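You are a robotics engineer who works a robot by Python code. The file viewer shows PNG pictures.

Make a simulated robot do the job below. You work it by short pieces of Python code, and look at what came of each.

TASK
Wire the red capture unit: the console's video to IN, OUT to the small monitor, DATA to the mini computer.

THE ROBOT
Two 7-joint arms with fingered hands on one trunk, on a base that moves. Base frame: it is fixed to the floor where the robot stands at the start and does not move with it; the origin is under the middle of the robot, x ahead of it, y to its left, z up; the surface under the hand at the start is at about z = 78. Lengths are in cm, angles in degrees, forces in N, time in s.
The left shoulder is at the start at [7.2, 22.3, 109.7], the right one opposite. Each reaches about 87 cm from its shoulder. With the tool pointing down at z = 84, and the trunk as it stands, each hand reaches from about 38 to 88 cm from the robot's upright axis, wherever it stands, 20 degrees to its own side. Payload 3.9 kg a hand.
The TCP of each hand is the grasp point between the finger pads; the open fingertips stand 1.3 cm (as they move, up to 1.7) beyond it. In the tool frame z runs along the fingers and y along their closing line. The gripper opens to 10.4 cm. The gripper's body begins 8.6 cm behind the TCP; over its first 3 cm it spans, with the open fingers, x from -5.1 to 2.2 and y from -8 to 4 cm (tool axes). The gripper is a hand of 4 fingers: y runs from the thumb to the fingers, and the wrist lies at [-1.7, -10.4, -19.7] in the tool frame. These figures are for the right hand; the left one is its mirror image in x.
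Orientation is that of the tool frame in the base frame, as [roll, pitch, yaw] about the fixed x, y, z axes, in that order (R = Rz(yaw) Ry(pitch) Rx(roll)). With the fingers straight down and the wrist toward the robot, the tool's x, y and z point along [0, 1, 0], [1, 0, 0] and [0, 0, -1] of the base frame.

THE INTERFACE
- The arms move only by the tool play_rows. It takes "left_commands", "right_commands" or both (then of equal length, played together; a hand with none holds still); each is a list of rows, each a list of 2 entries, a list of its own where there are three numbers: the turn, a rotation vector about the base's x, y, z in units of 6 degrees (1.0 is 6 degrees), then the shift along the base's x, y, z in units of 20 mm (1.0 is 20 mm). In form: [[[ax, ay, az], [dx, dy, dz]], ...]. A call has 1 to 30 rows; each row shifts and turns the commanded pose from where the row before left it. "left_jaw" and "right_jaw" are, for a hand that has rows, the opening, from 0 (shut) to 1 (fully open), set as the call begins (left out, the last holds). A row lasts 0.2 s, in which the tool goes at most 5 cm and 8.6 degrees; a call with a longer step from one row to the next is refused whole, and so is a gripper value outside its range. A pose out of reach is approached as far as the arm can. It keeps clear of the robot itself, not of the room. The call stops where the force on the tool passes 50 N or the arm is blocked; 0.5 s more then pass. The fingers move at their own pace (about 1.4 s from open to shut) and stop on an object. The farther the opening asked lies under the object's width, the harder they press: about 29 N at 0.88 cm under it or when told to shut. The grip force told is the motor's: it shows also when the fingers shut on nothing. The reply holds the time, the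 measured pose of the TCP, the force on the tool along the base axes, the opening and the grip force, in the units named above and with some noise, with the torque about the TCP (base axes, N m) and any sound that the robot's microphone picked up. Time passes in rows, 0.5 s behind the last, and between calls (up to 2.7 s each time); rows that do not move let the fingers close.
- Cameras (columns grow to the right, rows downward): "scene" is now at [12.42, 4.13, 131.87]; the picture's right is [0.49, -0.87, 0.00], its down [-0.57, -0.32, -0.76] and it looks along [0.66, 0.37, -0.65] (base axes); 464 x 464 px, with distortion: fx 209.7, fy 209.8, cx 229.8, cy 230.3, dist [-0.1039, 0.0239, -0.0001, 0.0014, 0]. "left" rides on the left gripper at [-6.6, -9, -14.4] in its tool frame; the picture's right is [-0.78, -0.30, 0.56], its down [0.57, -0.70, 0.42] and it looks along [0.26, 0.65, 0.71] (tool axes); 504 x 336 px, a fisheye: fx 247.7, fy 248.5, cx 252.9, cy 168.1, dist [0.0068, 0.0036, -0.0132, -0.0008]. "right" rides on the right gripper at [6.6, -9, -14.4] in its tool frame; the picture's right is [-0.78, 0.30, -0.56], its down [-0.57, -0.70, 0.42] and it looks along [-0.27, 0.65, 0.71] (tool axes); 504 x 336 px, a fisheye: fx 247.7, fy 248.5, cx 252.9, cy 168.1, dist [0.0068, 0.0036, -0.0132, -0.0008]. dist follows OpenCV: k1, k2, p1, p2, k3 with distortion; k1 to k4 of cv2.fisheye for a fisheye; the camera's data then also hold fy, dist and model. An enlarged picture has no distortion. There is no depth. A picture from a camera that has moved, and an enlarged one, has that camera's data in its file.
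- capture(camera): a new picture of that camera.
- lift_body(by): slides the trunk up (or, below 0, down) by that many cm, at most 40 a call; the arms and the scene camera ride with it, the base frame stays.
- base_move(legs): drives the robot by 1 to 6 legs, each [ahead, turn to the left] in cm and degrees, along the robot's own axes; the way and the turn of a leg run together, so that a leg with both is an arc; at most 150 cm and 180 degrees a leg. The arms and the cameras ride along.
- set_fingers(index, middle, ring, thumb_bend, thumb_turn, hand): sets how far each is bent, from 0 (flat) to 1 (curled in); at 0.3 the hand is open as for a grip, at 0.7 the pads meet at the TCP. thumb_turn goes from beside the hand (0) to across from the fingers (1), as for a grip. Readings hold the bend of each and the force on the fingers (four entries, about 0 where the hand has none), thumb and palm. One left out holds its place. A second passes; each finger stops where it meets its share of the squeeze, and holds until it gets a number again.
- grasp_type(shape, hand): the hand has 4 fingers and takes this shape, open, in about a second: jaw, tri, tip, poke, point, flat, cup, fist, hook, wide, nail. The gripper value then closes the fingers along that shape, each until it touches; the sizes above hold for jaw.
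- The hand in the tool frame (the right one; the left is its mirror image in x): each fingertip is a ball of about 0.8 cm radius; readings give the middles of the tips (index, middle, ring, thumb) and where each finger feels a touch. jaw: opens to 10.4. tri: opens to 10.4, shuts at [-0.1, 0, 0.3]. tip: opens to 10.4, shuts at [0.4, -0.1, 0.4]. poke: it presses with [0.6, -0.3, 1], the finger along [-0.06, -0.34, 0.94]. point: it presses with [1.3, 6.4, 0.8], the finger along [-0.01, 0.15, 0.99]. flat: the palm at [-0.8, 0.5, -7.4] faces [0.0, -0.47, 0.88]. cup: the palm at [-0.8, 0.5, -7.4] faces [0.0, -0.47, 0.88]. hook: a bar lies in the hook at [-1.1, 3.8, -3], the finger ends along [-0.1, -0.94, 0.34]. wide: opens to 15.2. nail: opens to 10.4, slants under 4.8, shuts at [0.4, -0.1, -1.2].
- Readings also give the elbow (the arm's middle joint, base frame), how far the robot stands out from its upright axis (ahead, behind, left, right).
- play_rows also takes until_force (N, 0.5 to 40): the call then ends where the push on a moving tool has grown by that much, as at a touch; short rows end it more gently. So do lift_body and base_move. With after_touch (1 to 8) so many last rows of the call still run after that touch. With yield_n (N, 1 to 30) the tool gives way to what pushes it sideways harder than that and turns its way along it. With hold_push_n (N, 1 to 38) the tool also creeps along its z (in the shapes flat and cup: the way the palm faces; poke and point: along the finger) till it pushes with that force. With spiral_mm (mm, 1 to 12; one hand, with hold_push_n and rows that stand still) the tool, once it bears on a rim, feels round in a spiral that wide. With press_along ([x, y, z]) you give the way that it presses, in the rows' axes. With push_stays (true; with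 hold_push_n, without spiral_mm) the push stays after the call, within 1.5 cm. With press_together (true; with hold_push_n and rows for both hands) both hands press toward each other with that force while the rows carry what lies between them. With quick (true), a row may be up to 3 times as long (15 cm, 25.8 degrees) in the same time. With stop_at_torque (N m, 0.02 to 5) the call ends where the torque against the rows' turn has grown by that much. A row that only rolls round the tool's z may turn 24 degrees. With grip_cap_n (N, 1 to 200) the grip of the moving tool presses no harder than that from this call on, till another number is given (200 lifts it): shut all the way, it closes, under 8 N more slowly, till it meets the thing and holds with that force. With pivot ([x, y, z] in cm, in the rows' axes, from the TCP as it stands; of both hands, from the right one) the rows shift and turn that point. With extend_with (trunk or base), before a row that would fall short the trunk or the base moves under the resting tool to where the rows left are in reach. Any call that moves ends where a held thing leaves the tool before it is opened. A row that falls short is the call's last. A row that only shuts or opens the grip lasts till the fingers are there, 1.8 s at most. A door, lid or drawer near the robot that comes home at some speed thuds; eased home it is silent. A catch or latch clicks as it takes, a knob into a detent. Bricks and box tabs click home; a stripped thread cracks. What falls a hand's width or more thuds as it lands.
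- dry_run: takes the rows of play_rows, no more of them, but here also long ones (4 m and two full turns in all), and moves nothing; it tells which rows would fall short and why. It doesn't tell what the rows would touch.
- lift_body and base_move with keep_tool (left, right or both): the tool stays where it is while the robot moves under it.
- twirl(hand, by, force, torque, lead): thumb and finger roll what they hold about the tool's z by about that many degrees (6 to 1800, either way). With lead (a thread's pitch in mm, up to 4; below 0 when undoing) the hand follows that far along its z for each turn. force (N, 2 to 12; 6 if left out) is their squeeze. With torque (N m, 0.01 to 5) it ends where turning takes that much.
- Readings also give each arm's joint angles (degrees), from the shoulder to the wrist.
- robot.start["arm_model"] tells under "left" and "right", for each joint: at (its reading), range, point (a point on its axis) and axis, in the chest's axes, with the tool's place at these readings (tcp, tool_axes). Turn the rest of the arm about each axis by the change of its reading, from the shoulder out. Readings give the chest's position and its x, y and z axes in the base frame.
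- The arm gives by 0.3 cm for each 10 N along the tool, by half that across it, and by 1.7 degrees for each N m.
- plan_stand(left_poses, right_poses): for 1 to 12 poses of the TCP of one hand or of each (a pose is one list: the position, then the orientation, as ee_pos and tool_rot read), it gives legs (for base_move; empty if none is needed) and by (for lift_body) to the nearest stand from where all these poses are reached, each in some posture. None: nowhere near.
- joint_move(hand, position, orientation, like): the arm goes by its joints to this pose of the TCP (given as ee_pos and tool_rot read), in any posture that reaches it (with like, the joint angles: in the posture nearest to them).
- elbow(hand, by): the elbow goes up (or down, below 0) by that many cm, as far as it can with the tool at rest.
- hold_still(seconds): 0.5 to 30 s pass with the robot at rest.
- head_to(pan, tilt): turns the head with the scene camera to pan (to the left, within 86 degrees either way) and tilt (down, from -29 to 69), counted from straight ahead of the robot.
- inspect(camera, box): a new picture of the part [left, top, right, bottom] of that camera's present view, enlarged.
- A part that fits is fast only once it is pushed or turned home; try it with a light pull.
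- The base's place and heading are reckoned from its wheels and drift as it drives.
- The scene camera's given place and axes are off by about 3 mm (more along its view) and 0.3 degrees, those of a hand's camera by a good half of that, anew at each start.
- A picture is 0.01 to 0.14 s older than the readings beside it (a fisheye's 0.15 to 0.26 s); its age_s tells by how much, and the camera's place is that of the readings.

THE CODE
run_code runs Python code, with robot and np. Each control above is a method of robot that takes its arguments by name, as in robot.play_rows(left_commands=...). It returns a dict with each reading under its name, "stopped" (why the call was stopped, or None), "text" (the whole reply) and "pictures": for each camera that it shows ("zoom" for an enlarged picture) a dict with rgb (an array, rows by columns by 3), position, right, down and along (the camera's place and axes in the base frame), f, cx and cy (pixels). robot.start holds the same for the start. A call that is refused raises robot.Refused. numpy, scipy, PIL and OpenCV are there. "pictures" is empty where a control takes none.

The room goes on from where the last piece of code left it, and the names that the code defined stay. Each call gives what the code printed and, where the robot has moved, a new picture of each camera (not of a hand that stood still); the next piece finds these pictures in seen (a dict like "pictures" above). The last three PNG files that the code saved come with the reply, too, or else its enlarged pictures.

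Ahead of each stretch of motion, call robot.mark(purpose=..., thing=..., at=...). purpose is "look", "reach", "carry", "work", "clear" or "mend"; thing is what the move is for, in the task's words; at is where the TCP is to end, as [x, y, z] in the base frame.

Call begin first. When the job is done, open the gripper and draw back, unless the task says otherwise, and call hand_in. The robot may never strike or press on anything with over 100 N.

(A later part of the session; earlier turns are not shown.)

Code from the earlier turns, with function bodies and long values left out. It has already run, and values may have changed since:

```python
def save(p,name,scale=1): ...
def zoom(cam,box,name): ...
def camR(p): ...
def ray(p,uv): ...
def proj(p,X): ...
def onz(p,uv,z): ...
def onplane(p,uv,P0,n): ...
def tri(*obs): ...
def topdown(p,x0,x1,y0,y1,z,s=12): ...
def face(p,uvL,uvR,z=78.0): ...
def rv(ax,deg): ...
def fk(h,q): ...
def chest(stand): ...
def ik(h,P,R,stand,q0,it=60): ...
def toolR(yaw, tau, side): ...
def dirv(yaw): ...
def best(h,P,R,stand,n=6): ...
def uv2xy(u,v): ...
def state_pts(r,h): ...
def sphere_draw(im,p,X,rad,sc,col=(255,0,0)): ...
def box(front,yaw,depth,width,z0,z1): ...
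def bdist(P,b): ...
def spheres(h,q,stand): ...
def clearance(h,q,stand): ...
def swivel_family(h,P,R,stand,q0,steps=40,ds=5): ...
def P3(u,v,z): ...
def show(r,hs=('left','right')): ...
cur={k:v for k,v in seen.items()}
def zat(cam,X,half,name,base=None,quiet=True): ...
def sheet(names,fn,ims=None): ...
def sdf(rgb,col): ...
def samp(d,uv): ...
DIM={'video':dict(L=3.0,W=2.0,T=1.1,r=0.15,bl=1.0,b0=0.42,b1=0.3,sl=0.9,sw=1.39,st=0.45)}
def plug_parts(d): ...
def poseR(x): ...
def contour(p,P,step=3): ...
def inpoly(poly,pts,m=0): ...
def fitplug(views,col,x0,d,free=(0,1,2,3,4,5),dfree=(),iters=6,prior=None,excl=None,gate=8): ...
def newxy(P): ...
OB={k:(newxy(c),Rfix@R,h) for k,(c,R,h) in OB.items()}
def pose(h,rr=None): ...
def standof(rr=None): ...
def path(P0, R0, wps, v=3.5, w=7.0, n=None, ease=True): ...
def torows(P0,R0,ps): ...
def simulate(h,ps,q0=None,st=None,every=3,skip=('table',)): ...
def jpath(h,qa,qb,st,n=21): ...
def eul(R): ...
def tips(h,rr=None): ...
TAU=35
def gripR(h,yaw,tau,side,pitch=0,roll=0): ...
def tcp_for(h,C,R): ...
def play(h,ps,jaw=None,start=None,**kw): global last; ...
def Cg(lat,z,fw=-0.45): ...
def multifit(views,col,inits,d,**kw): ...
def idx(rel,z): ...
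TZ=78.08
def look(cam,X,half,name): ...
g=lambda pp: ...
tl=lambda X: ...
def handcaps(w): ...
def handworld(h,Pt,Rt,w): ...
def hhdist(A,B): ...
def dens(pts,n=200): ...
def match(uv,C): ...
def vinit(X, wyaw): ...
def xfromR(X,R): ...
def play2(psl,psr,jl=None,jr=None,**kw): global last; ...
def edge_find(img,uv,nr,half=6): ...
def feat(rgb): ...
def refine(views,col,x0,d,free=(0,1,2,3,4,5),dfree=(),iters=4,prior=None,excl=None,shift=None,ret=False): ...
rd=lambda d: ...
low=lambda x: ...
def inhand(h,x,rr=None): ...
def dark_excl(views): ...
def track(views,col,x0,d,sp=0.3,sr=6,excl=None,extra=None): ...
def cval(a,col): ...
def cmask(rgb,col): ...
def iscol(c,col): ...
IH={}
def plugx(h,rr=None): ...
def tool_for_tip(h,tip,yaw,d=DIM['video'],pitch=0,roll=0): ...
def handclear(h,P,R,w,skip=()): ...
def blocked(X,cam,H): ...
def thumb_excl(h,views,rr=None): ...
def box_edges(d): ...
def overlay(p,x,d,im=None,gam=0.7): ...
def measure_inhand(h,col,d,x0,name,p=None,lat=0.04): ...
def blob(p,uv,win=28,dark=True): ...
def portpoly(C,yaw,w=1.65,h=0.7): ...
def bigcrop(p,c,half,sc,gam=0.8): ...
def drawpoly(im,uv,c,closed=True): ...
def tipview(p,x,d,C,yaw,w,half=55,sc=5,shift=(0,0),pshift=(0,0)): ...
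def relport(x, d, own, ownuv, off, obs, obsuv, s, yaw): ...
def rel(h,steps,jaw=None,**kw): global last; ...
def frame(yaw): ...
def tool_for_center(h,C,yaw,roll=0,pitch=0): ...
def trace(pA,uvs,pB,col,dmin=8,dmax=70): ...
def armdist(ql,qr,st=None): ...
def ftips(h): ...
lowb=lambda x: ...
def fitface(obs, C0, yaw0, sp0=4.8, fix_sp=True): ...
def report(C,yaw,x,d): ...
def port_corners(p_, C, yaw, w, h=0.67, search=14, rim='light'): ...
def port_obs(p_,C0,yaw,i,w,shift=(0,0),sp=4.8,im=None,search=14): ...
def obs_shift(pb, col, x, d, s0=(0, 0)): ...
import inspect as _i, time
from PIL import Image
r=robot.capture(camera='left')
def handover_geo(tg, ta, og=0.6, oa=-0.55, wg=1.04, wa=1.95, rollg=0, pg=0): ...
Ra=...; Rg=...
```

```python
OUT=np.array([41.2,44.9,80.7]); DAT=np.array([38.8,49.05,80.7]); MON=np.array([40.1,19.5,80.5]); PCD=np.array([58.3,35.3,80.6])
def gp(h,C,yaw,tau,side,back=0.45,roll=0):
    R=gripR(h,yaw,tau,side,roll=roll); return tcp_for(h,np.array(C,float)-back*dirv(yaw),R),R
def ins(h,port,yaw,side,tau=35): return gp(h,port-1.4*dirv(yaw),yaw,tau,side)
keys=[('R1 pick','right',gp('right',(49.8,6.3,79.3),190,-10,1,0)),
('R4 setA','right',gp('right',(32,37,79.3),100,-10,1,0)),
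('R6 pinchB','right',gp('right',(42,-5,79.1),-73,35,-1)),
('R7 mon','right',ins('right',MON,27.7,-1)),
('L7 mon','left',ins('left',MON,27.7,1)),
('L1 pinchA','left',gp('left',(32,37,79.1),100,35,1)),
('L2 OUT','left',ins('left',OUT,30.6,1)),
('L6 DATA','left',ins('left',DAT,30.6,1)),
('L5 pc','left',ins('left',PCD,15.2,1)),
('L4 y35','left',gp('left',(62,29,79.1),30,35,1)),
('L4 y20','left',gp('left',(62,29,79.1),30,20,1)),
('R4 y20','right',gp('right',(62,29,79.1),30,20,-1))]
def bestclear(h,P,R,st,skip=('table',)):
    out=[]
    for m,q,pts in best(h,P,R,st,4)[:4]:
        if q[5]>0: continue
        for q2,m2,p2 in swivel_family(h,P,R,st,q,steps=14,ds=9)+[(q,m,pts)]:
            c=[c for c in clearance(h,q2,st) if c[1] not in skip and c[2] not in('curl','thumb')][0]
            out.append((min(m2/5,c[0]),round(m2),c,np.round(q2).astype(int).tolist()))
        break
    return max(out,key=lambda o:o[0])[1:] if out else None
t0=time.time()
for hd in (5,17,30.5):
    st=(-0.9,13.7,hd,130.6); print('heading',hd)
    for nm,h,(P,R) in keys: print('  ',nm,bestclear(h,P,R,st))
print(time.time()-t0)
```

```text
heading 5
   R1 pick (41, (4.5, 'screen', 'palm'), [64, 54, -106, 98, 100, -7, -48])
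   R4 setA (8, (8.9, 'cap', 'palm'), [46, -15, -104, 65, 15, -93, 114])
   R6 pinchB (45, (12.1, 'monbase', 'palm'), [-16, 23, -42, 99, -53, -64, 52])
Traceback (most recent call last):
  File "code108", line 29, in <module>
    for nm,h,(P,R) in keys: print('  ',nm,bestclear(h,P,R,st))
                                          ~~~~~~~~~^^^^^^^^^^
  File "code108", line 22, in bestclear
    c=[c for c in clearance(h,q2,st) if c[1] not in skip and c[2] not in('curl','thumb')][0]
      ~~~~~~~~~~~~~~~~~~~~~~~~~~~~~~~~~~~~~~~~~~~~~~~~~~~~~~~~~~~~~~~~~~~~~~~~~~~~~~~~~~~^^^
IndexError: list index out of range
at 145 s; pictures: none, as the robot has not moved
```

```python
def armclear(h,q,st,skip=()):
    s=[x for x in spheres(h,q,st) if x[2] not in ('curl','thumb','palm')]; P=np.array([x[0] for x in s]); r=np.array([x[1] for x in s]); res=[]
    for k,b in OB.items():
        if k in skip: continue
        d=bdist(P,b)-r; i=d.argmin(); res.append((round(float(d[i]),1),k,s[i][2]))
    return min(res)
def bestclear(h,P,R,st):
    out=[]
    for m,q,pts in best(h,P,R,st,6):
        if q[5]>0: continue
        for q2,m2,p2 in swivel_family(h,P,R,st,q,steps=14,ds=9)+[(q,m,pts)]:
            c=armclear(h,q2,st)
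            out.append((min(m2/5,c[0]),round(m2),c,np.round(q2).astype(int).tolist()))
        break
    return max(out,key=lambda o:o[0])[1:] if out else None
t0=time.time()
for hd in (5,17,30.5):
    st=(-0.9,13.7,hd,130.6); print('heading',hd)
    for nm,h,(P,R) in keys: print('  ',nm,bestclear(h,P,R,st))
print(time.time()-t0)
```

```text
heading 5
   R1 pick (48, (9.5, 'screen', 'flange'), [21, 44, -49, 96, 71, -43, -55])
   R4 setA (8, (10.5, 'table', 'flange'), [42, -15, -101, 63, 9, -93, 111])
   R6 pinchB (43, (8.0, 'table', 'cam'), [-8, 33, -53, 100, -45, -72, 61])
   R7 mon (49, (7.8, 'monbase', 'flange'), [28, 48, -79, 95, -73, 5, 69])
   L7 mon (39, (7.8, 'monbase', 'flange'), [40, 41, -107, 105, -36, -60, 70])
   L1 pinchA (34, (7.8, 'table', 'cam'), [-20, 15, -46, 98, -59, -81, 62])
   L2 OUT (42, (8.1, 'cap', 'flange'), [37, 77, -103, 102, -70, -34, 106])
   L6 DATA (38, (8.0, 'cap', 'flange'), [-28, 51, -24, 102, -43, 1, 35])
   L5 pc (60, (5.2, 'screen', 'flange'), [23, 48, -63, 84, -2, -6, 12])
   L4 y35 (22, (-2.1, 'screen', 'cam'), [68, 34, -125, 67, -36, -29, 112])
   L4 y20 (41, (0.3, 'screen', 'cam'), [59, 38, -106, 62, -32, -7, 100])
   R4 y20 None
heading 17
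   R1 pick (42, (9.5, 'screen', 'flange'), [-6, 21, -8, 102, 52, -67, -70])
   R4 setA (19, (10.5, 'table', 'flange'), [60, -4, -110, 79, 33, -95, 132])
   R6 pinchB (40, (8.0, 'table', 'cam'), [-26, 27, -35, 104, -53, -66, 59])
   R7 mon (43, (7.8, 'monbase', 'flange'), [45, 60, -103, 101, -86, -17, 101])
   L7 mon (41, (7.8, 'monbase', 'flange'), [42, 32, -106, 99, -33, -52, 62])
   L1 pinchA (35, (7.8, 'table', 'cam'), [-11, 13, -54, 92, -58, -80, 59])
   L2 OUT (44, (8.1, 'cap', 'flange'), [45, 65, -103, 97, -67, -26, 100])
   L6 DATA (47, (8.0, 'cap', 'flange'), [-19, 27, -9, 94, -104, 31, 73])
   L5 pc (59, (5.2, 'screen', 'flange'), [39, 36, -79, 72, -6, -2, 22])
   L4 y35 (31, (-2.1, 'screen', 'cam'), [65, 19, -116, 51, -43, -17, 109])
   L4 y20 (40, (0.3, 'screen', 'cam'), [59, 18, -97, 42, -52, 7, 109])
   R4 y20 (10, (1.3, 'screen', 'cam'), [67, 24, -98, 46, 154, -28, -108])
heading 30.5
   R1 pick (35, (9.5, 'screen', 'flange'), [-19, 15, 9, 109, 52, -70, -75])
   R4 setA (19, (10.5, 'table', 'flange'), [7, -4, -62, 76, -35, -96, 94])
   R6 pinchB (33, (8.0, 'table', 'cam'), [-29, 47, -42, 111, -42, -79, 80])
   R7 mon (39, (7.8, 'monbase', 'flange'), [-26, 44, -27, 105, -90, 17, 64])
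   L7 mon (43, (7.8, 'monbase', 'flange'), [41, 21, -104, 91, -31, -43, 52])
   L1 pinchA (34, (7.8, 'table', 'cam'), [1, 11, -66, 85, -51, -80, 58])
   L2 OUT (46, (8.1, 'cap', 'flange'), [51, 51, -101, 88, -67, -17, 97])
   L6 DATA (41, (8.0, 'cap', 'flange'), [7, 44, -52, 103, 25, -18, -34])
   L5 pc (41, (5.2, 'cap', 'fore'), [52, 18, -91, 55, -2, 5, 24])
   L4 y35 (6, (-2.1, 'screen', 'cam'), [41, -17, -19, 17, -103, 11, 56])
   L4 y20 (9, (-0.4, 'screen', 'fore'), [63, -14, -84, 19, 95, -17, -53])
   R4 y20 (14, (1.3, 'screen', 'cam'), [61, 49, -94, 68, 150, -18, -104])
36.121638774871826
at 145 s; pictures: none, as the robot has not moved
```

```python
def bwide(Rp):
    # Rp: plug frame of the held plug; wide direction (yaw) of the hanging plug
    t=-Rp[:,0]; d=np.array([0,0,-1.]); ax=np.cross(t,d); s=np.linalg.norm(ax)
    Rm=rv(ax/s,np.degrees(np.arctan2(s,t@d))) if s>1e-6 else np.eye(3)
    w=Rm@Rp[:,1]; return np.degrees(np.arctan2(w[1],w[0]))
st14=(-0.9,13.7,14,130.6)
Ppk,Rpk=gp('right',(49.8,6.3,79.3),190,-10,1,0)
Q0=Rpk.T@poseR([0,0,0,90,0,190])
print('pick bwide',bwide(Rpk@Q0))
qpk=ik('right',Ppk,Rpk,st14,[20,35,-45,98,65,-50,-58])[0]; print(qpk)
res=[]
for pos in ((52,-4,126),(58,-4,126),(56,4,126),(58,-12,126)):
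  for a in (190,160,130,100):
    for roll in (0,-30,-60,-90,30):
      for pitch in (0,-30,30):
        R=rv(dirv(a+90),pitch)@rv(dirv(a),roll)@rv([0,0,1],a-190)@Rpk
        bw=bwide(R@Q0); db=(bw-17+90)%180-90
        if abs(db)>22: continue
        q=qpk.copy(); mm=99; ee=0
        for P_,R_ in path(Ppk,Rpk,[(np.array(pos),R)],n=8,ease=False):
            q,e,m,pts=ik('right',P_,R_,st14,q,16); mm=min(mm,m); ee=max(ee,e)
        if ee<0.5: res.append((round(mm),pos,a,roll,pitch,round(db),np.round(q).astype(int).tolist(),np.round(R[:,2],2).tolist()))
res.sort(key=lambda r:-r[0])
for r_ in res[:25]: print(r_)
```

```text
pick bwide 10.0
[  6.02  48.42 -35.9  102.61  68.16 -43.3  -54.64]
(25, (58, -12, 126), 190, 0, 0, -7, [21, 86, 9, 99, 120, -88, -53], [0.17, 0.05, -0.98])
(23, (58, -4, 126), 190, 0, 0, -7, [32, 80, 0, 107, 114, -85, -42], [0.17, 0.05, -0.98])
(19, (56, 4, 126), 190, 0, 0, -7, [39, 74, -7, 115, 106, -82, -29], [0.17, 0.05, -0.98])
(18, (58, -12, 126), 160, 30, 0, -7, [47, 90, -21, 112, 92, -96, -15], [-0.0, -0.51, -0.86])
(16, (52, -4, 126), 190, 0, 0, -7, [12, 85, 19, 119, 119, -81, -38], [0.17, 0.05, -0.98])
(16, (58, -4, 126), 160, 30, 0, -7, [61, 80, -34, 114, 88, -99, -5], [-0.0, -0.51, -0.86])
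(16, (58, -12, 126), 190, 0, 30, -7, [-13, 75, 40, 119, 111, -66, -67], [0.63, 0.13, -0.77])
(14, (56, 4, 126), 190, 0, -30, -7, [61, 67, -27, 90, 121, -101, -22], [-0.34, -0.04, -0.94])
(14, (56, 4, 126), 160, 30, 0, -7, [71, 72, -42, 116, 87, -101, 7], [-0.0, -0.51, -0.86])
(13, (52, -4, 126), 190, 0, -30, -7, [46, 80, -15, 98, 129, -102, -26], [-0.34, -0.04, -0.94])
(13, (58, -4, 126), 190, 0, 30, -7, [-4, 78, 28, 127, 102, -58, -54], [0.63, 0.13, -0.77])
(10, (52, -4, 126), 160, 30, 0, -7, [53, 88, -24, 126, 95, -99, 1], [-0.0, -0.51, -0.86])
(9, (58, -4, 126), 190, 0, -30, -7, [61, 73, -28, 81, 124, -106, -32], [-0.34, -0.04, -0.94])
(9, (56, 4, 126), 160, 30, -30, -7, [78, 67, -48, 91, 113, -106, -2], [-0.43, -0.35, -0.83])
(9, (58, -12, 126), 100, -90, 30, -7, [-12, 0, 34, 135, 120, -27, -113], [0.99, 0.03, 0.1])
(8, (52, -4, 126), 160, 30, -30, -7, [65, 81, -37, 102, 118, -107, -5], [-0.43, -0.35, -0.83])
(7, (56, 4, 126), 190, 0, 30, -7, [9, 76, 13, 136, 88, -57, -38], [0.63, 0.13, -0.77])
(6, (58, -4, 126), 160, 30, -30, -7, [75, 73, -48, 86, 113, -109, -12], [-0.43, -0.35, -0.83])
(6, (58, -4, 126), 160, 30, 30, -7, [43, 79, -25, 134, 52, -97, 1], [0.38, -0.65, -0.66])
(6, (58, -4, 126), 100, -90, 30, -7, [-18, 22, 1, 138, 55, 17, -59], [0.99, 0.03, 0.1])
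(6, (56, 4, 126), 160, 30, 30, -7, [61, 69, -42, 134, 50, -106, 11], [0.38, -0.65, -0.66])
(6, (56, 4, 126), 100, -90, 30, -7, [-17, 2, -13, 136, 21, 12, -49], [0.99, 0.03, 0.1])
(6, (58, -12, 126), 160, 30, 30, -7, [12, 93, 4, 134, 60, -83, -5], [0.38, -0.65, -0.66])
(4, (52, -4, 126), 190, 0, 30, -7, [-19, 73, 44, 138, 103, -59, -51], [0.63, 0.13, -0.77])
(4, (58, -12, 126), 190, 0, -30, -7, [59, 79, -29, 75, 126, -111, -42], [-0.34, -0.04, -0.94])
at 145 s; pictures: none, as the robot has not moved
```

```python
robot.mark(purpose='reach',thing='blue video cable',at=[49.8,6.3,79.5])
last=robot.base_move(legs=[[0,-16.5]]); show(last)
r=robot.capture(camera='scene'); cur.update(r['pictures'])
Image.fromarray(cur['scene']['rgb']).resize((1160,1160),Image.LANCZOS).save('s.png')
zat('scene',(52,8,79),40,'a'); sheet(['a'],'a.png')
```

```text
t 147.2 stopped None base [-1.19, 13.9, 13.6] chest [-0.87, 13.6, 130.69]
  left pos [54.0, 43.14, 101.42] rot [153.9, -15.4, 27.6] F [-0.1, -0.4, 0.3] T [-0.01, -0.01, 0.0] w 0.31 g 0.1
    q [20.4, 40.5, -12.4, 98.2, 93.2, -62.3, -69.0] tips [[-0.76, 0.83, 0.46], [1.11, -0.32, -4.47], [3.04, -0.71, -5.42], [-0.04, -1.09, 0.27]] ff [0.0, 0.0, 0.0, 0.1, 0.0, 0.0]
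  right pos [43.66, 39.77, 99.65] rot [161.8, 30.9, 170.4] F [-0.8, 0.4, 0.6] T [0.0, 0.02, -0.01] w 2.91 g 0.1
    q [77.6, 33.8, -105.9, 107.8, -9.4, -41.6, 69.5] tips [[0.91, 2.09, 0.4], [-1.12, -0.39, -4.58], [-3.06, -0.67, -5.49], [-0.12, -2.39, 0.28]] ff [0.0, 0.0, 0.1, 0.0, 0.0, 0.0]
at 147 s; pictures: scene, right, left, s.png, a.png
```

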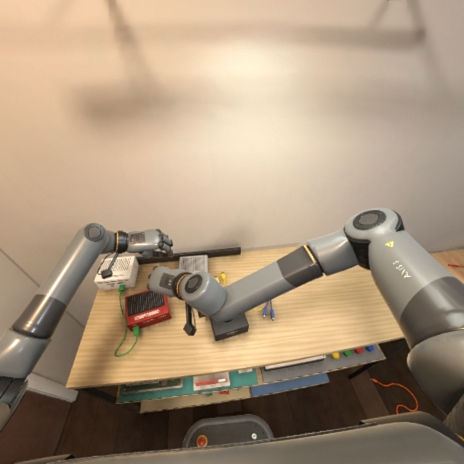

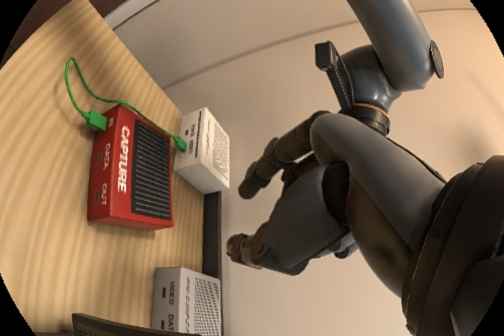

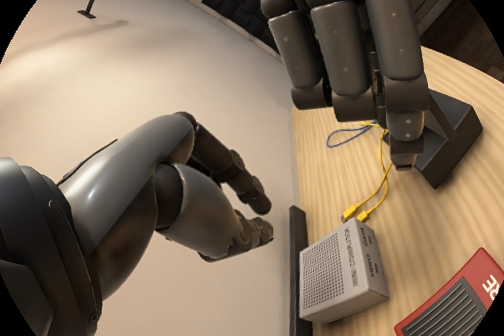

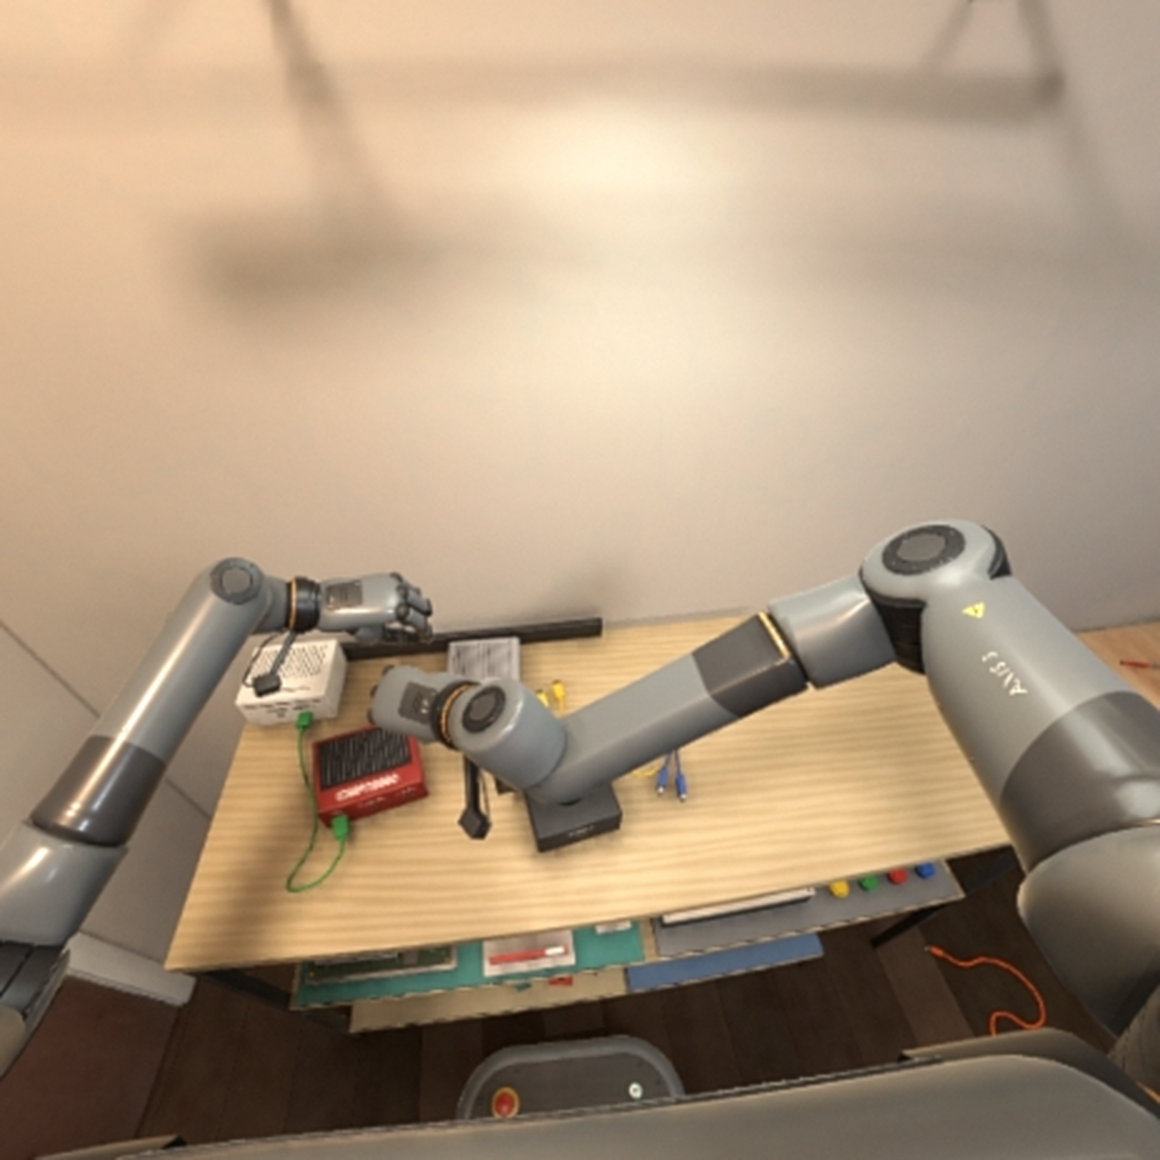

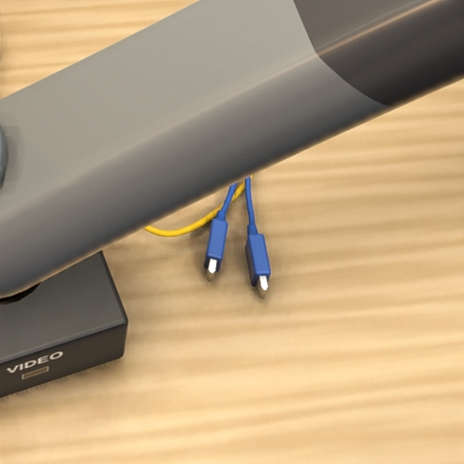

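```python
dv=DIM['video']; dd=DIM['data']
pS=look('scene',(50,7.5,79),22,'a')
xb2n,e=multifit([pS],'blue',[np.array([49.8+dx,6.3+dy,TZ+0.975,90,0,190]) for dx in (-0.6,0,0.6) for dy in (-0.6,0,0.6)],dv,free=(0,1,5)); print(xb2n,e)
xb1n,e=multifit([pS],'blue',[np.array([50.45+dx,9.04+dy,TZ+0.975,90,0,173]) for dx in (-0.6,0,0.6) for dy in (-0.6,0,0.6)],dv,free=(0,1,5)); print(xb1n,e)
im=overlay(pS,xb2n,dv); im=overlay(pS,xb1n,dv,im)
pL=look('left',(62,29,79),40,'b')
pR=look('right',DAT,50,'c')
sheet(None,'a.png',[im,g(pL) if False else np.array(pL['rgb']),np.array(pR['rgb'])])
```

```text
[ 49.79   5.9   79.05  90.     0.   190.22] (1.13, 67)
[ 50.43   8.68  79.05  90.     0.   173.2 ] (0.73, 78)
at 147 s; pictures: a.png
```

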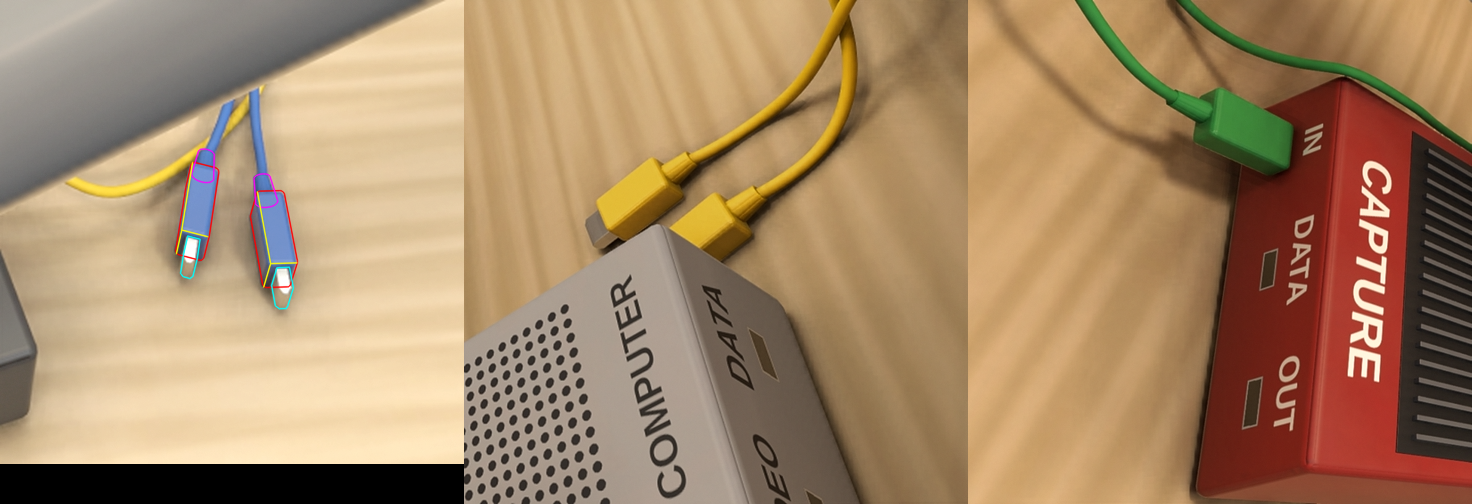

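```python
im=g(pR).copy(); IN0=np.array([36.3,53.2,80.75])
for uv,nm in (((1268-968,271),'DATA'),((1252-968,403),'OUT')): print(nm,onz(pR,uv,80.72))
print('pcDATA',onz(pL,(763-464,355),80.6))
dn=onz(pR,(300,271),80.72); 
obs=port_obs(pR,dn+4.8*dirv(120.6),30.6,1,1.42,im=im)+port_obs(pR,dn+4.8*dirv(120.6),30.6,2,1.65,im=im)
f_=fitface(obs,dn+4.8*dirv(120.6),30.6)
sheet(None,'a.png',[im])
P0,R0=pose('right')
Ppk,Rpk=gp('right',xb2n[:3]+[0,0,0.3],190.2,-8,1,-0.2)
ps=path(P0,R0,[((47,28,104.5),None),((50,13,104),None),((49.8,6.0,98),Rpk),(Ppk+[0,0,4.5],Rpk)],v=4.2)
print(len(ps)); q=simulate('right',ps,every=2)
for P,R in ps[::2]: print(np.round(P,1),handclear('right',P,R,2.0)[:2])
```

```text
DATA [39.04 48.73 80.72]
OUT [41.42 44.62 80.72]
pcDATA [58.53 34.96 80.6 ]
 port 1 score 25.0 moved [ 0.4 -1.6]
 port 2 score 25.0 moved [-1.  -2.4]
face [36.62 52.98 80.67 30.11  4.8   0.68] res 0.4 0.2
15
0 [ 44.   38.6 100.4] [  77   37 -105  110   -8  -41   67] err 0.0 m 33 [(3.3, 'screen', 'thumb'), (18.4, 'monbase', 'thumb')]
2 [ 45.8  32.8 103.5] [  80   51 -104  121    1  -34   61] err 0.0 m 23 [(6.1, 'screen', 'thumb'), (20.9, 'monbase', 'thumb')]
4 [ 47.7  25.2 104.5] [  83   66 -107  127   11  -23   53] err 0.0 m 16 [(7.5, 'screen', 'thumb'), (22.2, 'monbase', 'thumb')]
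6 [ 49.5  17.5 104.3] [  92   78 -118  130   25  -11   39] err 0.0 m 14 [(7.6, 'screen', 'curl'), (22.3, 'monbase', 'curl')]
8 [ 49.9   9.9 102.8] [ 114   80 -146  129   42    3   25] err 0.8 m 1 [(6.6, 'screen', 'curl'), (21.8, 'monbase', 'curl')]
10 [49.8  6.  96.5] [ 100   79 -143  119   20   10   41] err 0.0 m 4 [(4.4, 'screen', 'curl'), (16.5, 'monbase', 'curl')]
12 [49.9  6.  88.6] [  74   75 -123  110   15    7   39] err 0.0 m 24 [(4.4, 'screen', 'curl'), (10.3, 'monbase', 'curl')]
14 [50.   6.  84.3] [  63   71 -115  103   13    7   37] err 0.0 m 32 [(4.4, 'screen', 'curl'), (8.1, 'monbase', 'curl')]
[ 44.   38.6 100.4] [(3.6, 'screen', 'th2'), (16.1, 'cap', 'idx3')]
[ 45.8  32.8 103.5] [(4.2, 'screen', 'th3'), (18.5, 'monbase', 'th3')]
[ 47.7  25.2 104.5] [(4.7, 'screen', 'th3'), (19.5, 'monbase', 'th3')]
[ 49.5  17.5 104.3] [(4.5, 'screen', 'th3'), (19.4, 'monbase', 'th3')]
[ 49.9   9.9 102.8] [(3.9, 'screen', 'idx3'), (18.7, 'monbase', 'idx3')]
[49.8  6.  96.5] [(4.4, 'screen', 'mid1'), (14.4, 'monbase', 'idx3')]
[49.9  6.  88.6] [(4.1, 'screen', 'mid1'), (8.9, 'monbase', 'idx3')]
[50.   6.  84.3] [(4.1, 'screen', 'idx1'), (5.3, 'table', 'th3')]
at 147 s; pictures: a.png
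```

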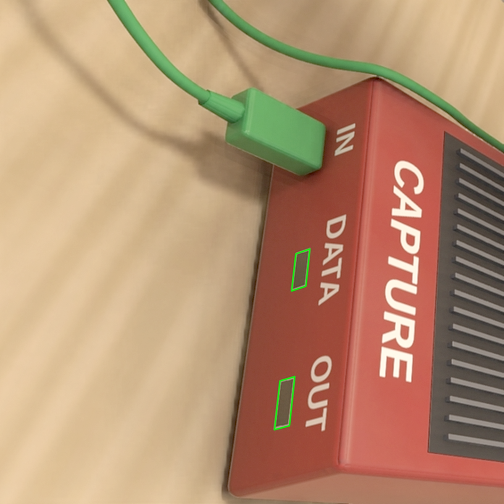

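```python
sh=np.array([0.2,-0.35,0])
for k in ('screen','monbase','cap','pc','con','bar'): OB[k]=(OB[k][0]+(sh if k not in('screen','monbase') else np.array([0.05,-0.4,0])),OB[k][1],OB[k][2])
IN=np.array([36.62,52.98,80.67]); ycap=30.2; DAT=IN+4.8*dirv(ycap-90); OUT=IN+9.6*dirv(ycap-90); PCD=np.array([58.5,34.95,80.6]); MON=np.array([40.15,19.1,80.5])
for wps in ([((48,28,104),Rpk),((51,13,104),None),((50,6.0,98),Rpk),(Ppk+[0,0,4.5],Rpk)],
            [((50,28,104),None),((53,14,103.5),Rpk),((51,6.0,97),Rpk),(Ppk+[0,0,4.5],Rpk)]):
    ps=path(P0,R0,wps,v=4.2); print(len(ps)); q=simulate('right',ps,every=2)
    print(min(handclear('right',P,R,2.0)[0] for P,R in ps))
    ps2=path(Ppk,Rpk,[((50,2,95),None),((55,-12,126),Rpk)],v=4); simulate('right',ps2,q0=q,every=3)
```

```text
16
0 [ 44.1  38.8 100.2] [  78   36 -105  110   -6  -40   67] err 0.0 m 34 [(3.5, 'screen', 'thumb'), (18.4, 'monbase', 'thumb')]
2 [ 46.   34.1 102.6] [  86   47 -106  117   15  -29   58] err 0.0 m 27 [(5.7, 'screen', 'thumb'), (20.5, 'monbase', 'thumb')]
4 [ 47.9  28.4 104. ] [ 104   53 -119  119   49  -13   42] err 0.0 m 24 [(7.8, 'screen', 'thumb'), (21.8, 'monbase', 'curl')]
6 [ 49.8  20.9 104. ] [ 110   63 -129  124   65   -7   22] err 0.0 m 18 [(7.6, 'screen', 'curl'), (21.7, 'monbase', 'curl')]
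8 [ 51.   13.2 104. ] [ 124   66 -146  125   54    9   28] err 6.3 m 1 [(11.1, 'screen', 'curl'), (25.7, 'monbase', 'curl')]
10 [ 50.2   6.8 100.1] [ 108   80 -146  119    8   13   57] err 0.8 m 1 [(5.0, 'screen', 'curl'), (19.7, 'monbase', 'curl')]
12 [50.   6.  92.5] [  80   79 -125  111   -3   11   58] err 0.0 m 21 [(4.0, 'screen', 'curl'), (12.9, 'monbase', 'curl')]
14 [50.   6.  85.6] [  61   73 -112  101   -4   10   54] err 0.0 m 35 [(4.0, 'screen', 'curl'), (8.3, 'monbase', 'curl')]
15 [50.   6.  84.3] [  58   71 -109   99   -5   10   54] err 0.0 m 37 [(4.0, 'screen', 'curl'), (7.7, 'monbase', 'curl')]
(3.7, 'screen', 'idx3')
0 [50.   5.7 81.1] [  52   68 -105   94   -6   11   51] err 0.0 m 42 [(4.7, 'screen', 'palm'), (7.3, 'monbase', 'curl')]
3 [50.   3.1 91.2] [  67   83 -113  106  -17   16   67] err 0.0 m 34 [(6.8, 'screen', 'curl'), (13.7, 'monbase', 'curl')]
6 [ 50.3  -0.5 102.1] [  74   99 -107  112  -34   31   86] err 0.0 m 31 [(12.0, 'screen', 'curl'), (24.2, 'monbase', 'curl')]
9 [ 51.8  -4.9 112.5] [ 76 110 -94 110 -36  49  92] err 0.0 m 34 [(22.1, 'screen', 'curl'), (31.1, 'wall', 'curl')]
12 [ 54.  -10.  122.5] [ 79 112 -85  99 -34  68  95] err 0.0 m 35 [(30.5, 'wall', 'curl'), (33.1, 'screen', 'curl')]
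14 [ 55. -12. 126.] [ 80 111 -81  92 -34  74  95] err 0.0 m 36 [(30.1, 'wall', 'curl'), (37.3, 'screen', 'curl')]
15
0 [ 44.4  38.8 100.3] [  77   37 -105  110   -7  -40   67] err 0.0 m 34 [(3.5, 'screen', 'thumb'), (18.4, 'monbase', 'thumb')]
2 [ 47.8  33.3 103. ] [  82   50 -104  116    5  -30   60] err 0.0 m 27 [(5.9, 'screen', 'thumb'), (20.5, 'monbase', 'thumb')]
4 [ 50.6  26.  104. ] [  90   62 -111  120   22  -17   50] err 0.0 m 23 [(7.3, 'screen', 'thumb'), (22.0, 'monbase', 'thumb')]
6 [ 52.6  18.3 103.8] [ 108   67 -132  121   42   -1   36] err 0.0 m 14 [(7.3, 'screen', 'thumb'), (21.6, 'monbase', 'curl')]
8 [ 52.6  10.7 102.3] [ 114   71 -146  117   22   13   52] err 2.5 m 1 [(7.2, 'screen', 'curl'), (22.1, 'monbase', 'curl')]
10 [50.9  6.  96.6] [  93   81 -135  113    0   13   60] err 0.0 m 11 [(4.3, 'screen', 'curl'), (16.6, 'monbase', 'curl')]
12 [50.1  6.  88.7] [  69   76 -117  105   -4   10   56] err 0.0 m 30 [(4.1, 'screen', 'curl'), (10.1, 'monbase', 'curl')]
14 [50.   6.  84.3] [  58   71 -109   99   -6   10   54] err 0.0 m 37 [(4.0, 'screen', 'curl'), (7.7, 'monbase', 'curl')]
(3.2, 'screen', 'idx3')
0 [50.   5.7 81.1] [  52   68 -105   94   -6   11   52] err 0.0 m 42 [(4.7, 'screen', 'palm'), (7.3, 'monbase', 'curl')]
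3 [50.   3.1 91.2] [  67   83 -113  106  -18   16   67] err 0.0 m 34 [(6.8, 'screen', 'curl'), (13.7, 'monbase', 'curl')]
6 [ 50.3  -0.5 102.1] [  74   99 -106  112  -34   31   86] err 0.0 m 31 [(12.0, 'screen', 'curl'), (24.2, 'monbase', 'curl')]
9 [ 51.8  -4.9 112.5] [ 76 110 -94 110 -36  49  92] err 0.0 m 34 [(22.1, 'screen', 'curl'), (31.1, 'wall', 'curl')]
12 [ 54.  -10.  122.5] [ 79 112 -85  99 -34  68  95] err 0.0 m 35 [(30.5, 'wall', 'curl'), (33.1, 'screen', 'curl')]
14 [ 55. -12. 126.] [ 80 111 -81  92 -34  74  95] err 0.0 m 36 [(30.1, 'wall', 'curl'), (37.3, 'screen', 'curl')]
at 147 s; pictures: none, as the robot has not moved
```

```python
def RA(a,roll=0): return rv(dirv(a),roll)@rv([0,0,1],a-190.2)@Rpk
Pset,Rset=gp('right',(34,31,79.35),100,-8,1,-0.2)
hang=np.array([57,-22,126.])
up=path(Ppk,Rpk,[((49.5,3,93),None),((52,-8,112),None),(hang,RA(200))],v=4)
lay=path(hang,RA(200),[((54,-17,116),None),((48,-7,102),RA(190)),((41,3,90),RA(160)),((35.5,15,83),RA(120)),((33.5,25,81.5),RA(104)),(Pset,Rset)],v=3.5)
for q0 in ([58,71,-109,99,-6,10,54],[6,48,-36,103,68,-43,-55]):
    print('branch'); q=simulate('right',up,q0=q0,every=5); q=simulate('right',lay,q0=q,every=2)
print([ (np.round(P).astype(int).tolist(),handclear('right',P,R,1.1,skip=('table',))[0]) for P,R in lay[8::2]])
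```

```text
branch
0 [49.9  5.8 81.1] [  52   68 -105   94   -6   11   52] err 0.0 m 42 [(4.6, 'screen', 'palm'), (7.2, 'monbase', 'curl')]
5 [49.7  1.  97.9] [  72   93 -109  110  -30   27   78] err 0.0 m 34 [(9.1, 'screen', 'curl'), (19.8, 'monbase', 'curl')]
10 [ 52.3  -9.  113.2] [ 72 110 -91 103 -32  59  81] err 0.0 m 36 [(25.5, 'screen', 'curl'), (32.0, 'wall', 'curl')]
15 [ 56.6 -21.  125.2] [ 75 106 -82  72 -32  91  76] err 0.0 m 24 [(31.5, 'wall', 'curl'), (42.9, 'screen', 'curl')]
16 [ 57. -22. 126.] [ 75 105 -81  68 -32  93  75] err 0.0 m 21 [(31.4, 'wall', 'curl'), (44.2, 'screen', 'curl')]
0 [ 56.7 -21.5 124.9] [ 74 106 -81  71 -31  91  75] err 0.0 m 24 [(31.5, 'wall', 'curl'), (43.1, 'screen', 'curl')]
2 [ 55.2 -19.  119.7] [ 69 110 -83  84 -29  79  74] err 0.0 m 35 [(32.2, 'wall', 'curl'), (37.6, 'screen', 'curl')]
4 [ 53.2 -15.7 113.9] [ 64 113 -86  95 -27  66  74] err 0.0 m 34 [(31.4, 'screen', 'curl'), (33.0, 'wall', 'curl')]
6 [ 51.1 -12.  108.6] [ 59 113 -87 105 -27  53  74] err 0.0 m 34 [(25.3, 'screen', 'curl'), (34.0, 'wall', 'curl')]
8 [ 48.7  -8.1 103.4] [ 54 110 -89 113 -28  40  74] err 0.0 m 31 [(19.5, 'screen', 'curl'), (29.1, 'monbase', 'curl')]
10 [46.1 -4.3 98.3] [ 47 107 -90 121 -30  20  80] err 0.0 m 23 [(14.8, 'screen', 'curl'), (22.5, 'monbase', 'curl')]
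12 [43.2 -0.4 93.4] [  58   99 -109  125  -42   -1   98] err 0.0 m 19 [(11.9, 'screen', 'curl'), (16.2, 'monbase', 'curl')]
14 [40.5  3.8 89.3] [  57   87 -117  129  -29  -28   93] err 0.0 m 14 [(9.9, 'screen', 'curl'), (10.5, 'monbase', 'curl')]
16 [38.4  7.7 86.4] [  44   73 -108  129  -21  -51   93] err 0.0 m 14 [(6.5, 'monbase', 'curl'), (9.1, 'screen', 'curl')]
18 [36.5 12.  84. ] [  34   57 -100  125  -16  -71   96] err 0.0 m 19 [(3.9, 'monbase', 'curl'), (9.2, 'screen', 'curl')]
20 [34.9 17.2 82.6] [ 28  40 -93 116 -14 -86  98] err 0.0 m 28 [(2.5, 'monbase', 'curl'), (8.3, 'screen', 'palm')]
22 [33.5 23.9 81.7] [ 23  21 -87 102 -14 -96  99] err 0.0 m 18 [(0.7, 'monbase', 'curl'), (6.3, 'screen', 'palm')]
24 [33.8 29.7 80.2] [ 21   6 -83  85 -16 -96  99] err 0.0 m 19 [(1.3, 'monbase', 'curl'), (4.4, 'screen', 'palm')]
25 [34.1 30.8 79.8] [ 21   3 -81  81 -17 -95  99] err 0.0 m 20 [(2.2, 'monbase', 'curl'), (4.4, 'screen', 'palm')]
branch
0 [49.9  5.8 81.1] [  7  50 -35 104  70 -46 -54] err 0.0 m 39 [(4.6, 'screen', 'palm'), (7.2, 'monbase', 'curl')]
5 [49.7  1.  97.9] [  2  69 -15 124  89 -58 -49] err 0.0 m 20 [(9.1, 'screen', 'curl'), (19.8, 'monbase', 'curl')]
10 [ 52.3  -9.  113.2] [ -2  79  15 116 115 -79 -59] err 0.0 m 28 [(25.5, 'screen', 'curl'), (32.0, 'wall', 'curl')]
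15 [ 56.6 -21.  125.2] [  21   91    6   84  128 -100  -73] err 0.0 m 14 [(31.5, 'wall', 'curl'), (42.9, 'screen', 'curl')]
16 [ 57. -22. 126.] [  25   92    2   81  129 -102  -75] err 0.0 m 13 [(31.4, 'wall', 'curl'), (44.2, 'screen', 'curl')]
0 [ 56.7 -21.5 124.9] [ 21  93   3  83 131 -99 -76] err 0.0 m 16 [(31.5, 'wall', 'curl'), (43.1, 'screen', 'curl')]
2 [ 55.2 -19.  119.7] [  1  92  15  94 130 -89 -74] err 0.0 m 26 [(32.2, 'wall', 'curl'), (37.6, 'screen', 'curl')]
4 [ 53.2 -15.7 113.9] [ -9  85  21 106 122 -81 -69] err 0.0 m 34 [(31.4, 'screen', 'curl'), (33.0, 'wall', 'curl')]
6 [ 51.1 -12.  108.6] [-15  79  19 116 114 -72 -64] err 0.0 m 27 [(25.3, 'screen', 'curl'), (34.0, 'wall', 'curl')]
8 [ 48.7  -8.1 103.4] [-18  76  13 125 105 -63 -58] err 0.0 m 19 [(19.5, 'screen', 'curl'), (29.1, 'monbase', 'curl')]
10 [46.1 -4.3 98.3] [-22  75   2 133  86 -49 -41] err 0.0 m 10 [(14.8, 'screen', 'curl'), (22.5, 'monbase', 'curl')]
12 [43.2 -0.4 93.4] [-23  68 -14 137  52 -41 -15] err 0.0 m 6 [(11.9, 'screen', 'curl'), (16.2, 'monbase', 'curl')]
14 [40.5  3.8 89.3] [-24  50 -27 135  18 -47   2] err 0.0 m 8 [(9.9, 'screen', 'curl'), (10.5, 'monbase', 'curl')]
16 [38.4  7.7 86.4] [-26  32 -36 130  -8 -52  15] err 0.0 m 14 [(6.5, 'monbase', 'curl'), (9.1, 'screen', 'curl')]
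18 [36.5 12.  84. ] [-28  17 -42 120 -30 -55  29] err 0.0 m 24 [(3.9, 'monbase', 'curl'), (9.2, 'screen', 'curl')]
20 [34.9 17.2 82.6] [-27   6 -48 108 -48 -61  47] err 0.0 m 28 [(2.5, 'monbase', 'curl'), (8.3, 'screen', 'palm')]
22 [33.5 23.9 81.7] [-19  -3 -54  94 -55 -72  64] err 0.0 m 19 [(0.7, 'monbase', 'curl'), (6.3, 'screen', 'palm')]
24 [33.8 29.7 80.2] [ -8 -10 -58  78 -52 -79  77] err 0.0 m 13 [(1.3, 'monbase', 'curl'), (4.4, 'screen', 'palm')]
25 [34.1 30.8 79.8] [ -4 -10 -60  75 -49 -81  80] err 0.0 m 13 [(2.2, 'monbase', 'curl'), (4.4, 'screen', 'palm')]
[([49, -8, 103], (19.7, 'screen', 'mid1')), ([46, -4, 98], (14.8, 'screen', 'mid1')), ([43, 0, 93], (11.6, 'screen', 'mid1')), ([41, 4, 89], (9.4, 'monbase', 'idx3')), ([38, 8, 86], (5.8, 'monbase', 'idx3')), ([37, 12, 84], (3.8, 'monbase', 'idx2')), ([35, 17, 83], (2.3, 'monbase', 'idx2')), ([34, 24, 82], (1.0, 'monbase', 'idx2')), ([34, 30, 80], (1.9, 'monbase', 'ring1'))]
at 147 s; pictures: none, as the robot has not moved
```

```python
P0,R0=pose('right')
ps=path(P0,R0,[((47,28,104),None),((51.5,12,103),None),((51,5.5,96),None),(Ppk+[0,0,4.0],Rpk)],v=4.0)
print(len(ps)); q=simulate('right',ps,every=3); print(min(handclear('right',P,R,2.0)[0] for P,R in ps))
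d=robot.dry_run(right_commands=torows(P0,R0,ps))['text']; print(d)
if d.startswith('every') and min(handclear('right',P,R,2.0)[0] for P,R in ps)[0]>2.5:
    play('right',ps,jaw=0.2)
    pR=look('right',xb2n[:3],45,'a'); sheet(['a'],'a.png')
```

```text
16
0 [ 44.   38.7 100.3] [  77   37 -105  110   -8  -41   67] err 0.0 m 33 [(3.5, 'screen', 'thumb'), (18.4, 'monbase', 'thumb')]
3 [ 46.5  29.7 103.9] [  78   57 -103  124    0  -31   59] err 0.0 m 20 [(6.5, 'screen', 'thumb'), (21.3, 'monbase', 'thumb')]
6 [ 50.   19.2 103.7] [  80   76 -108  127    9  -14   48] err 0.0 m 16 [(6.7, 'screen', 'thumb'), (21.5, 'monbase', 'thumb')]
9 [ 51.4   8.9 101.3] [  94   87 -130  125   17    3   38] err 0.0 m 17 [(5.3, 'screen', 'curl'), (20.3, 'monbase', 'curl')]
12 [50.6  5.5 91.5] [  72   81 -119  113   11    7   40] err 0.0 m 27 [(4.6, 'screen', 'curl'), (12.7, 'monbase', 'curl')]
15 [50.   6.  83.8] [  61   71 -113  101    9    8   41] err 0.0 m 33 [(4.0, 'screen', 'curl'), (7.6, 'monbase', 'curl')]
(3.2, 'screen', 'idx3')
every row is in reach
right fingertips at the last pose, as now bent (base frame): [[49.3, 8.3, 83.4], [50.5, 5.4, 88.4], [52.3, 5.0, 89.5], [50.1, 3.7, 83.4]]
t 150.9 stopped None base [-1.19, 13.9, 13.5] chest [-0.99, 13.61, 130.58]
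  right pos [50.05, 5.98, 83.7] rot [177.3, 7.7, 177.8] F [-0.5, 0.0, -0.5] T [0.01, -0.01, -0.01] w 2.09 g 0.2
    q [61.2, 70.5, -113.3, 100.9, 8.5, 8.3, 41.2] tips [[0.75, 1.7, 0.42], [-0.99, -0.3, -4.6], [-3.06, -0.67, -5.49], [-0.01, -1.85, 0.23]] ff [0.0, 0.1, 0.0, 0.0, 0.0, 0.0]
  > right joints allow a turn about the tool's z of: [200.0, -270.0]
at 151 s; pictures: scene, right, a.png
```

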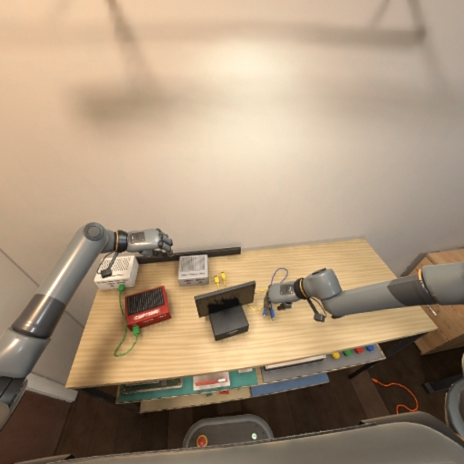

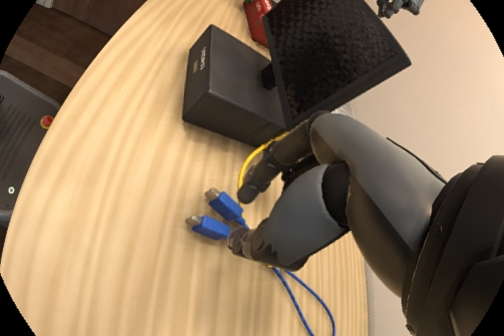

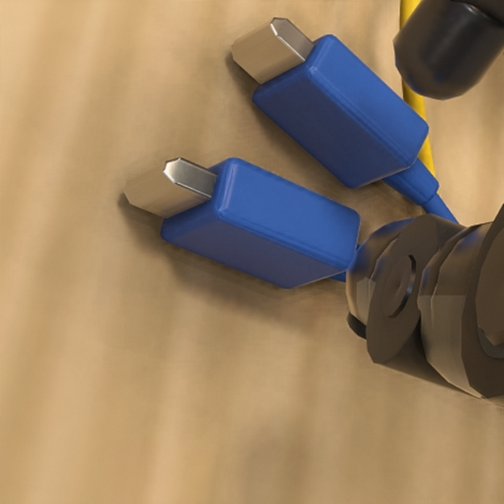

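```python
cur.update(seen)
exc=thumb_excl('right',[pR])
xa,e=multifit([pR],'blue',[xb2n+[dx,dy,0,0,0,0] for dx in (-0.3,0.3) for dy in (-0.3,0.3)],dv,free=(0,1,5),excl=exc); xa,_,e=refine([pR],'blue',xa,dv,free=(0,1,5),excl=exc); print(xa,e)
xb,e=multifit([pR],'blue',[xb1n+[dx,dy,0,0,0,0] for dx in (-0.3,0.3) for dy in (-0.3,0.3)],dv,free=(0,1,5),excl=exc); xb,_,e=refine([pR],'blue',xb,dv,free=(0,1,5),excl=exc); print(xb,e)
im=overlay(pR,xa,dv); im=overlay(pR,xb,dv,im)
pS=look('scene',(58,18,79),50,'b')
sheet(None,'a.png',[im,np.array(pS['rgb'])])
print(tips('right'))
```

```text
[ 49.62   5.92  79.05  90.     0.   190.49] (0.7, 161)
[ 50.23   8.66  79.05  90.     0.   172.79] (0.24, 166)
(array([49.42,  7.72, 83.26]), array([50.03,  4.14, 83.39]))
at 151 s; pictures: a.png
```

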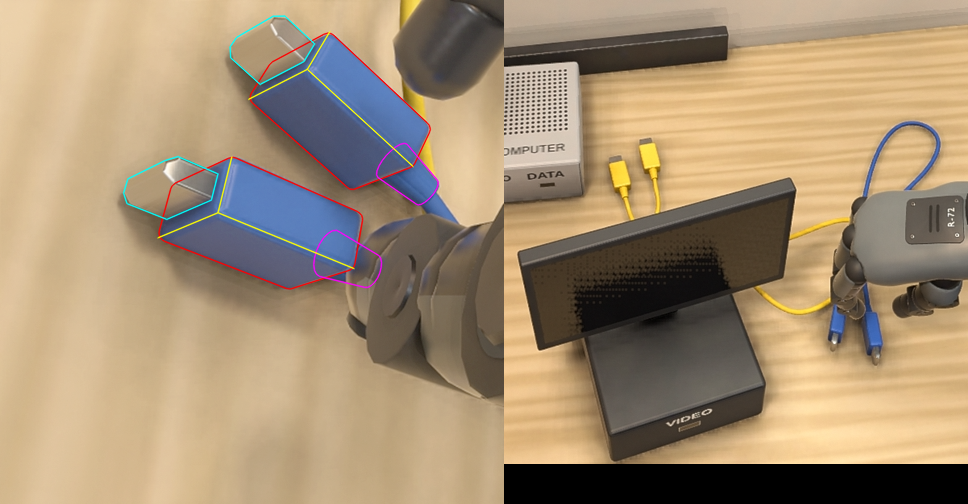

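```python
P0,R0=pose('right'); ti,tt=tips('right')
a=dirv(xa[5]); l=dirv(xa[5]-90)   # l: toward the other plug
C=xa[:3]+0.25*a
nb=dirv(xb[5]+90); s_=((xb[:3]-C)@nb)/(l@nb); print('centre to centre',s_)
target_i=C+l*(0.52+0.82+min(0.15,(s_-1.04-1.64)/2)); target_i[2]=79.35
dP=target_i-ti; print(dP,'thumb lateral',(tt+dP-C)@l)
ps=path(P0,R0,[(P0+dP+[0,0,1.6],R0),(P0+dP,R0)],v=1.2)
play('right',ps,until_force=4)
print(tips('right'))
if last['stopped'] is None:
    robot.mark(purpose='reach',thing='blue video cable plug',at=(P0+dP).tolist())
    rel('right',[(-l*0.25).tolist()],jaw=0,grip_cap_n=20)
    rel('right',[[0,0,0]]*2)
    pR=look('right',xa[:3],45,'a'); sheet(['a'],'a.png'); print(last.get('right_touch'))
```

```text
centre to centre 3.015975163838494
[-0.31 -0.38 -3.91] thumb lateral -2.1429507721520378
t 153.1 stopped None base [-1.19, 13.9, 13.5] chest [-1.0, 13.6, 130.58]
  right pos [49.66, 5.61, 79.78] rot [177.3, 7.7, 177.8] F [0.2, -0.2, -0.3] T [0.01, 0.02, -0.01] w 2.09 g 0.1
    q [53.4, 66.6, -108.3, 95.1, 9.1, 8.9, 37.2] tips [[0.75, 1.7, 0.42], [-0.99, -0.3, -4.6], [-3.06, -0.67, -5.49], [-0.01, -1.85, 0.23]] ff [0.5, 0.0, 0.0, 0.0, 0.0, 0.0]
  > right joints allow a turn about the tool's z of: [180.0, -270.0]
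(array([49.03,  7.35, 79.34]), array([49.64,  3.77, 79.47]))
t 153.8 stopped None base [-1.19, 13.9, 13.5] chest [-0.98, 13.6, 130.58]
  right pos [49.74, 5.47, 79.9] rot [177.3, 7.7, 177.8] F [1.1, 0.0, -0.5] T [-0.01, -0.02, 0.01] w 1.15 g 0.0
    q [53.3, 66.8, -108.3, 95.0, 9.1, 9.1, 37.1] tips [[0.8, 1.11, 0.43], [-0.99, -0.3, -4.6], [-3.06, -0.67, -5.49], [-0.01, -1.38, 0.33]] ff [0.1, 0.0, 0.0, 0.1, 0.1, 0.0]
  > right joints allow a turn about the tool's z of: [180.0, -270.0]
t 155.4 stopped None base [-1.19, 13.9, 13.5] chest [-0.97, 13.61, 130.58]
  right pos [49.66, 5.39, 79.92] rot [177.3, 7.7, 177.8] F [0.5, -0.1, -0.1] T [-0.05, -0.01, 0.0] w 0.62 g 20.1
    q [53.5, 66.8, -108.4, 95.1, 9.1, 9.0, 37.3] tips [[0.63, 0.81, 0.41], [-1.06, -0.29, -5.62], [-3.01, -0.57, -6.28], [-0.33, -0.96, 0.17]] ff [19.1, 0.1, 0.0, 0.0, 19.1, 0.0]
  > right joints allow a turn about the tool's z of: [180.0, -270.0]
[[0.5, 0.35, 0.37], None, None, [-0.01, -0.54, 0.21]]
at 155 s; pictures: scene, right, a.png
```

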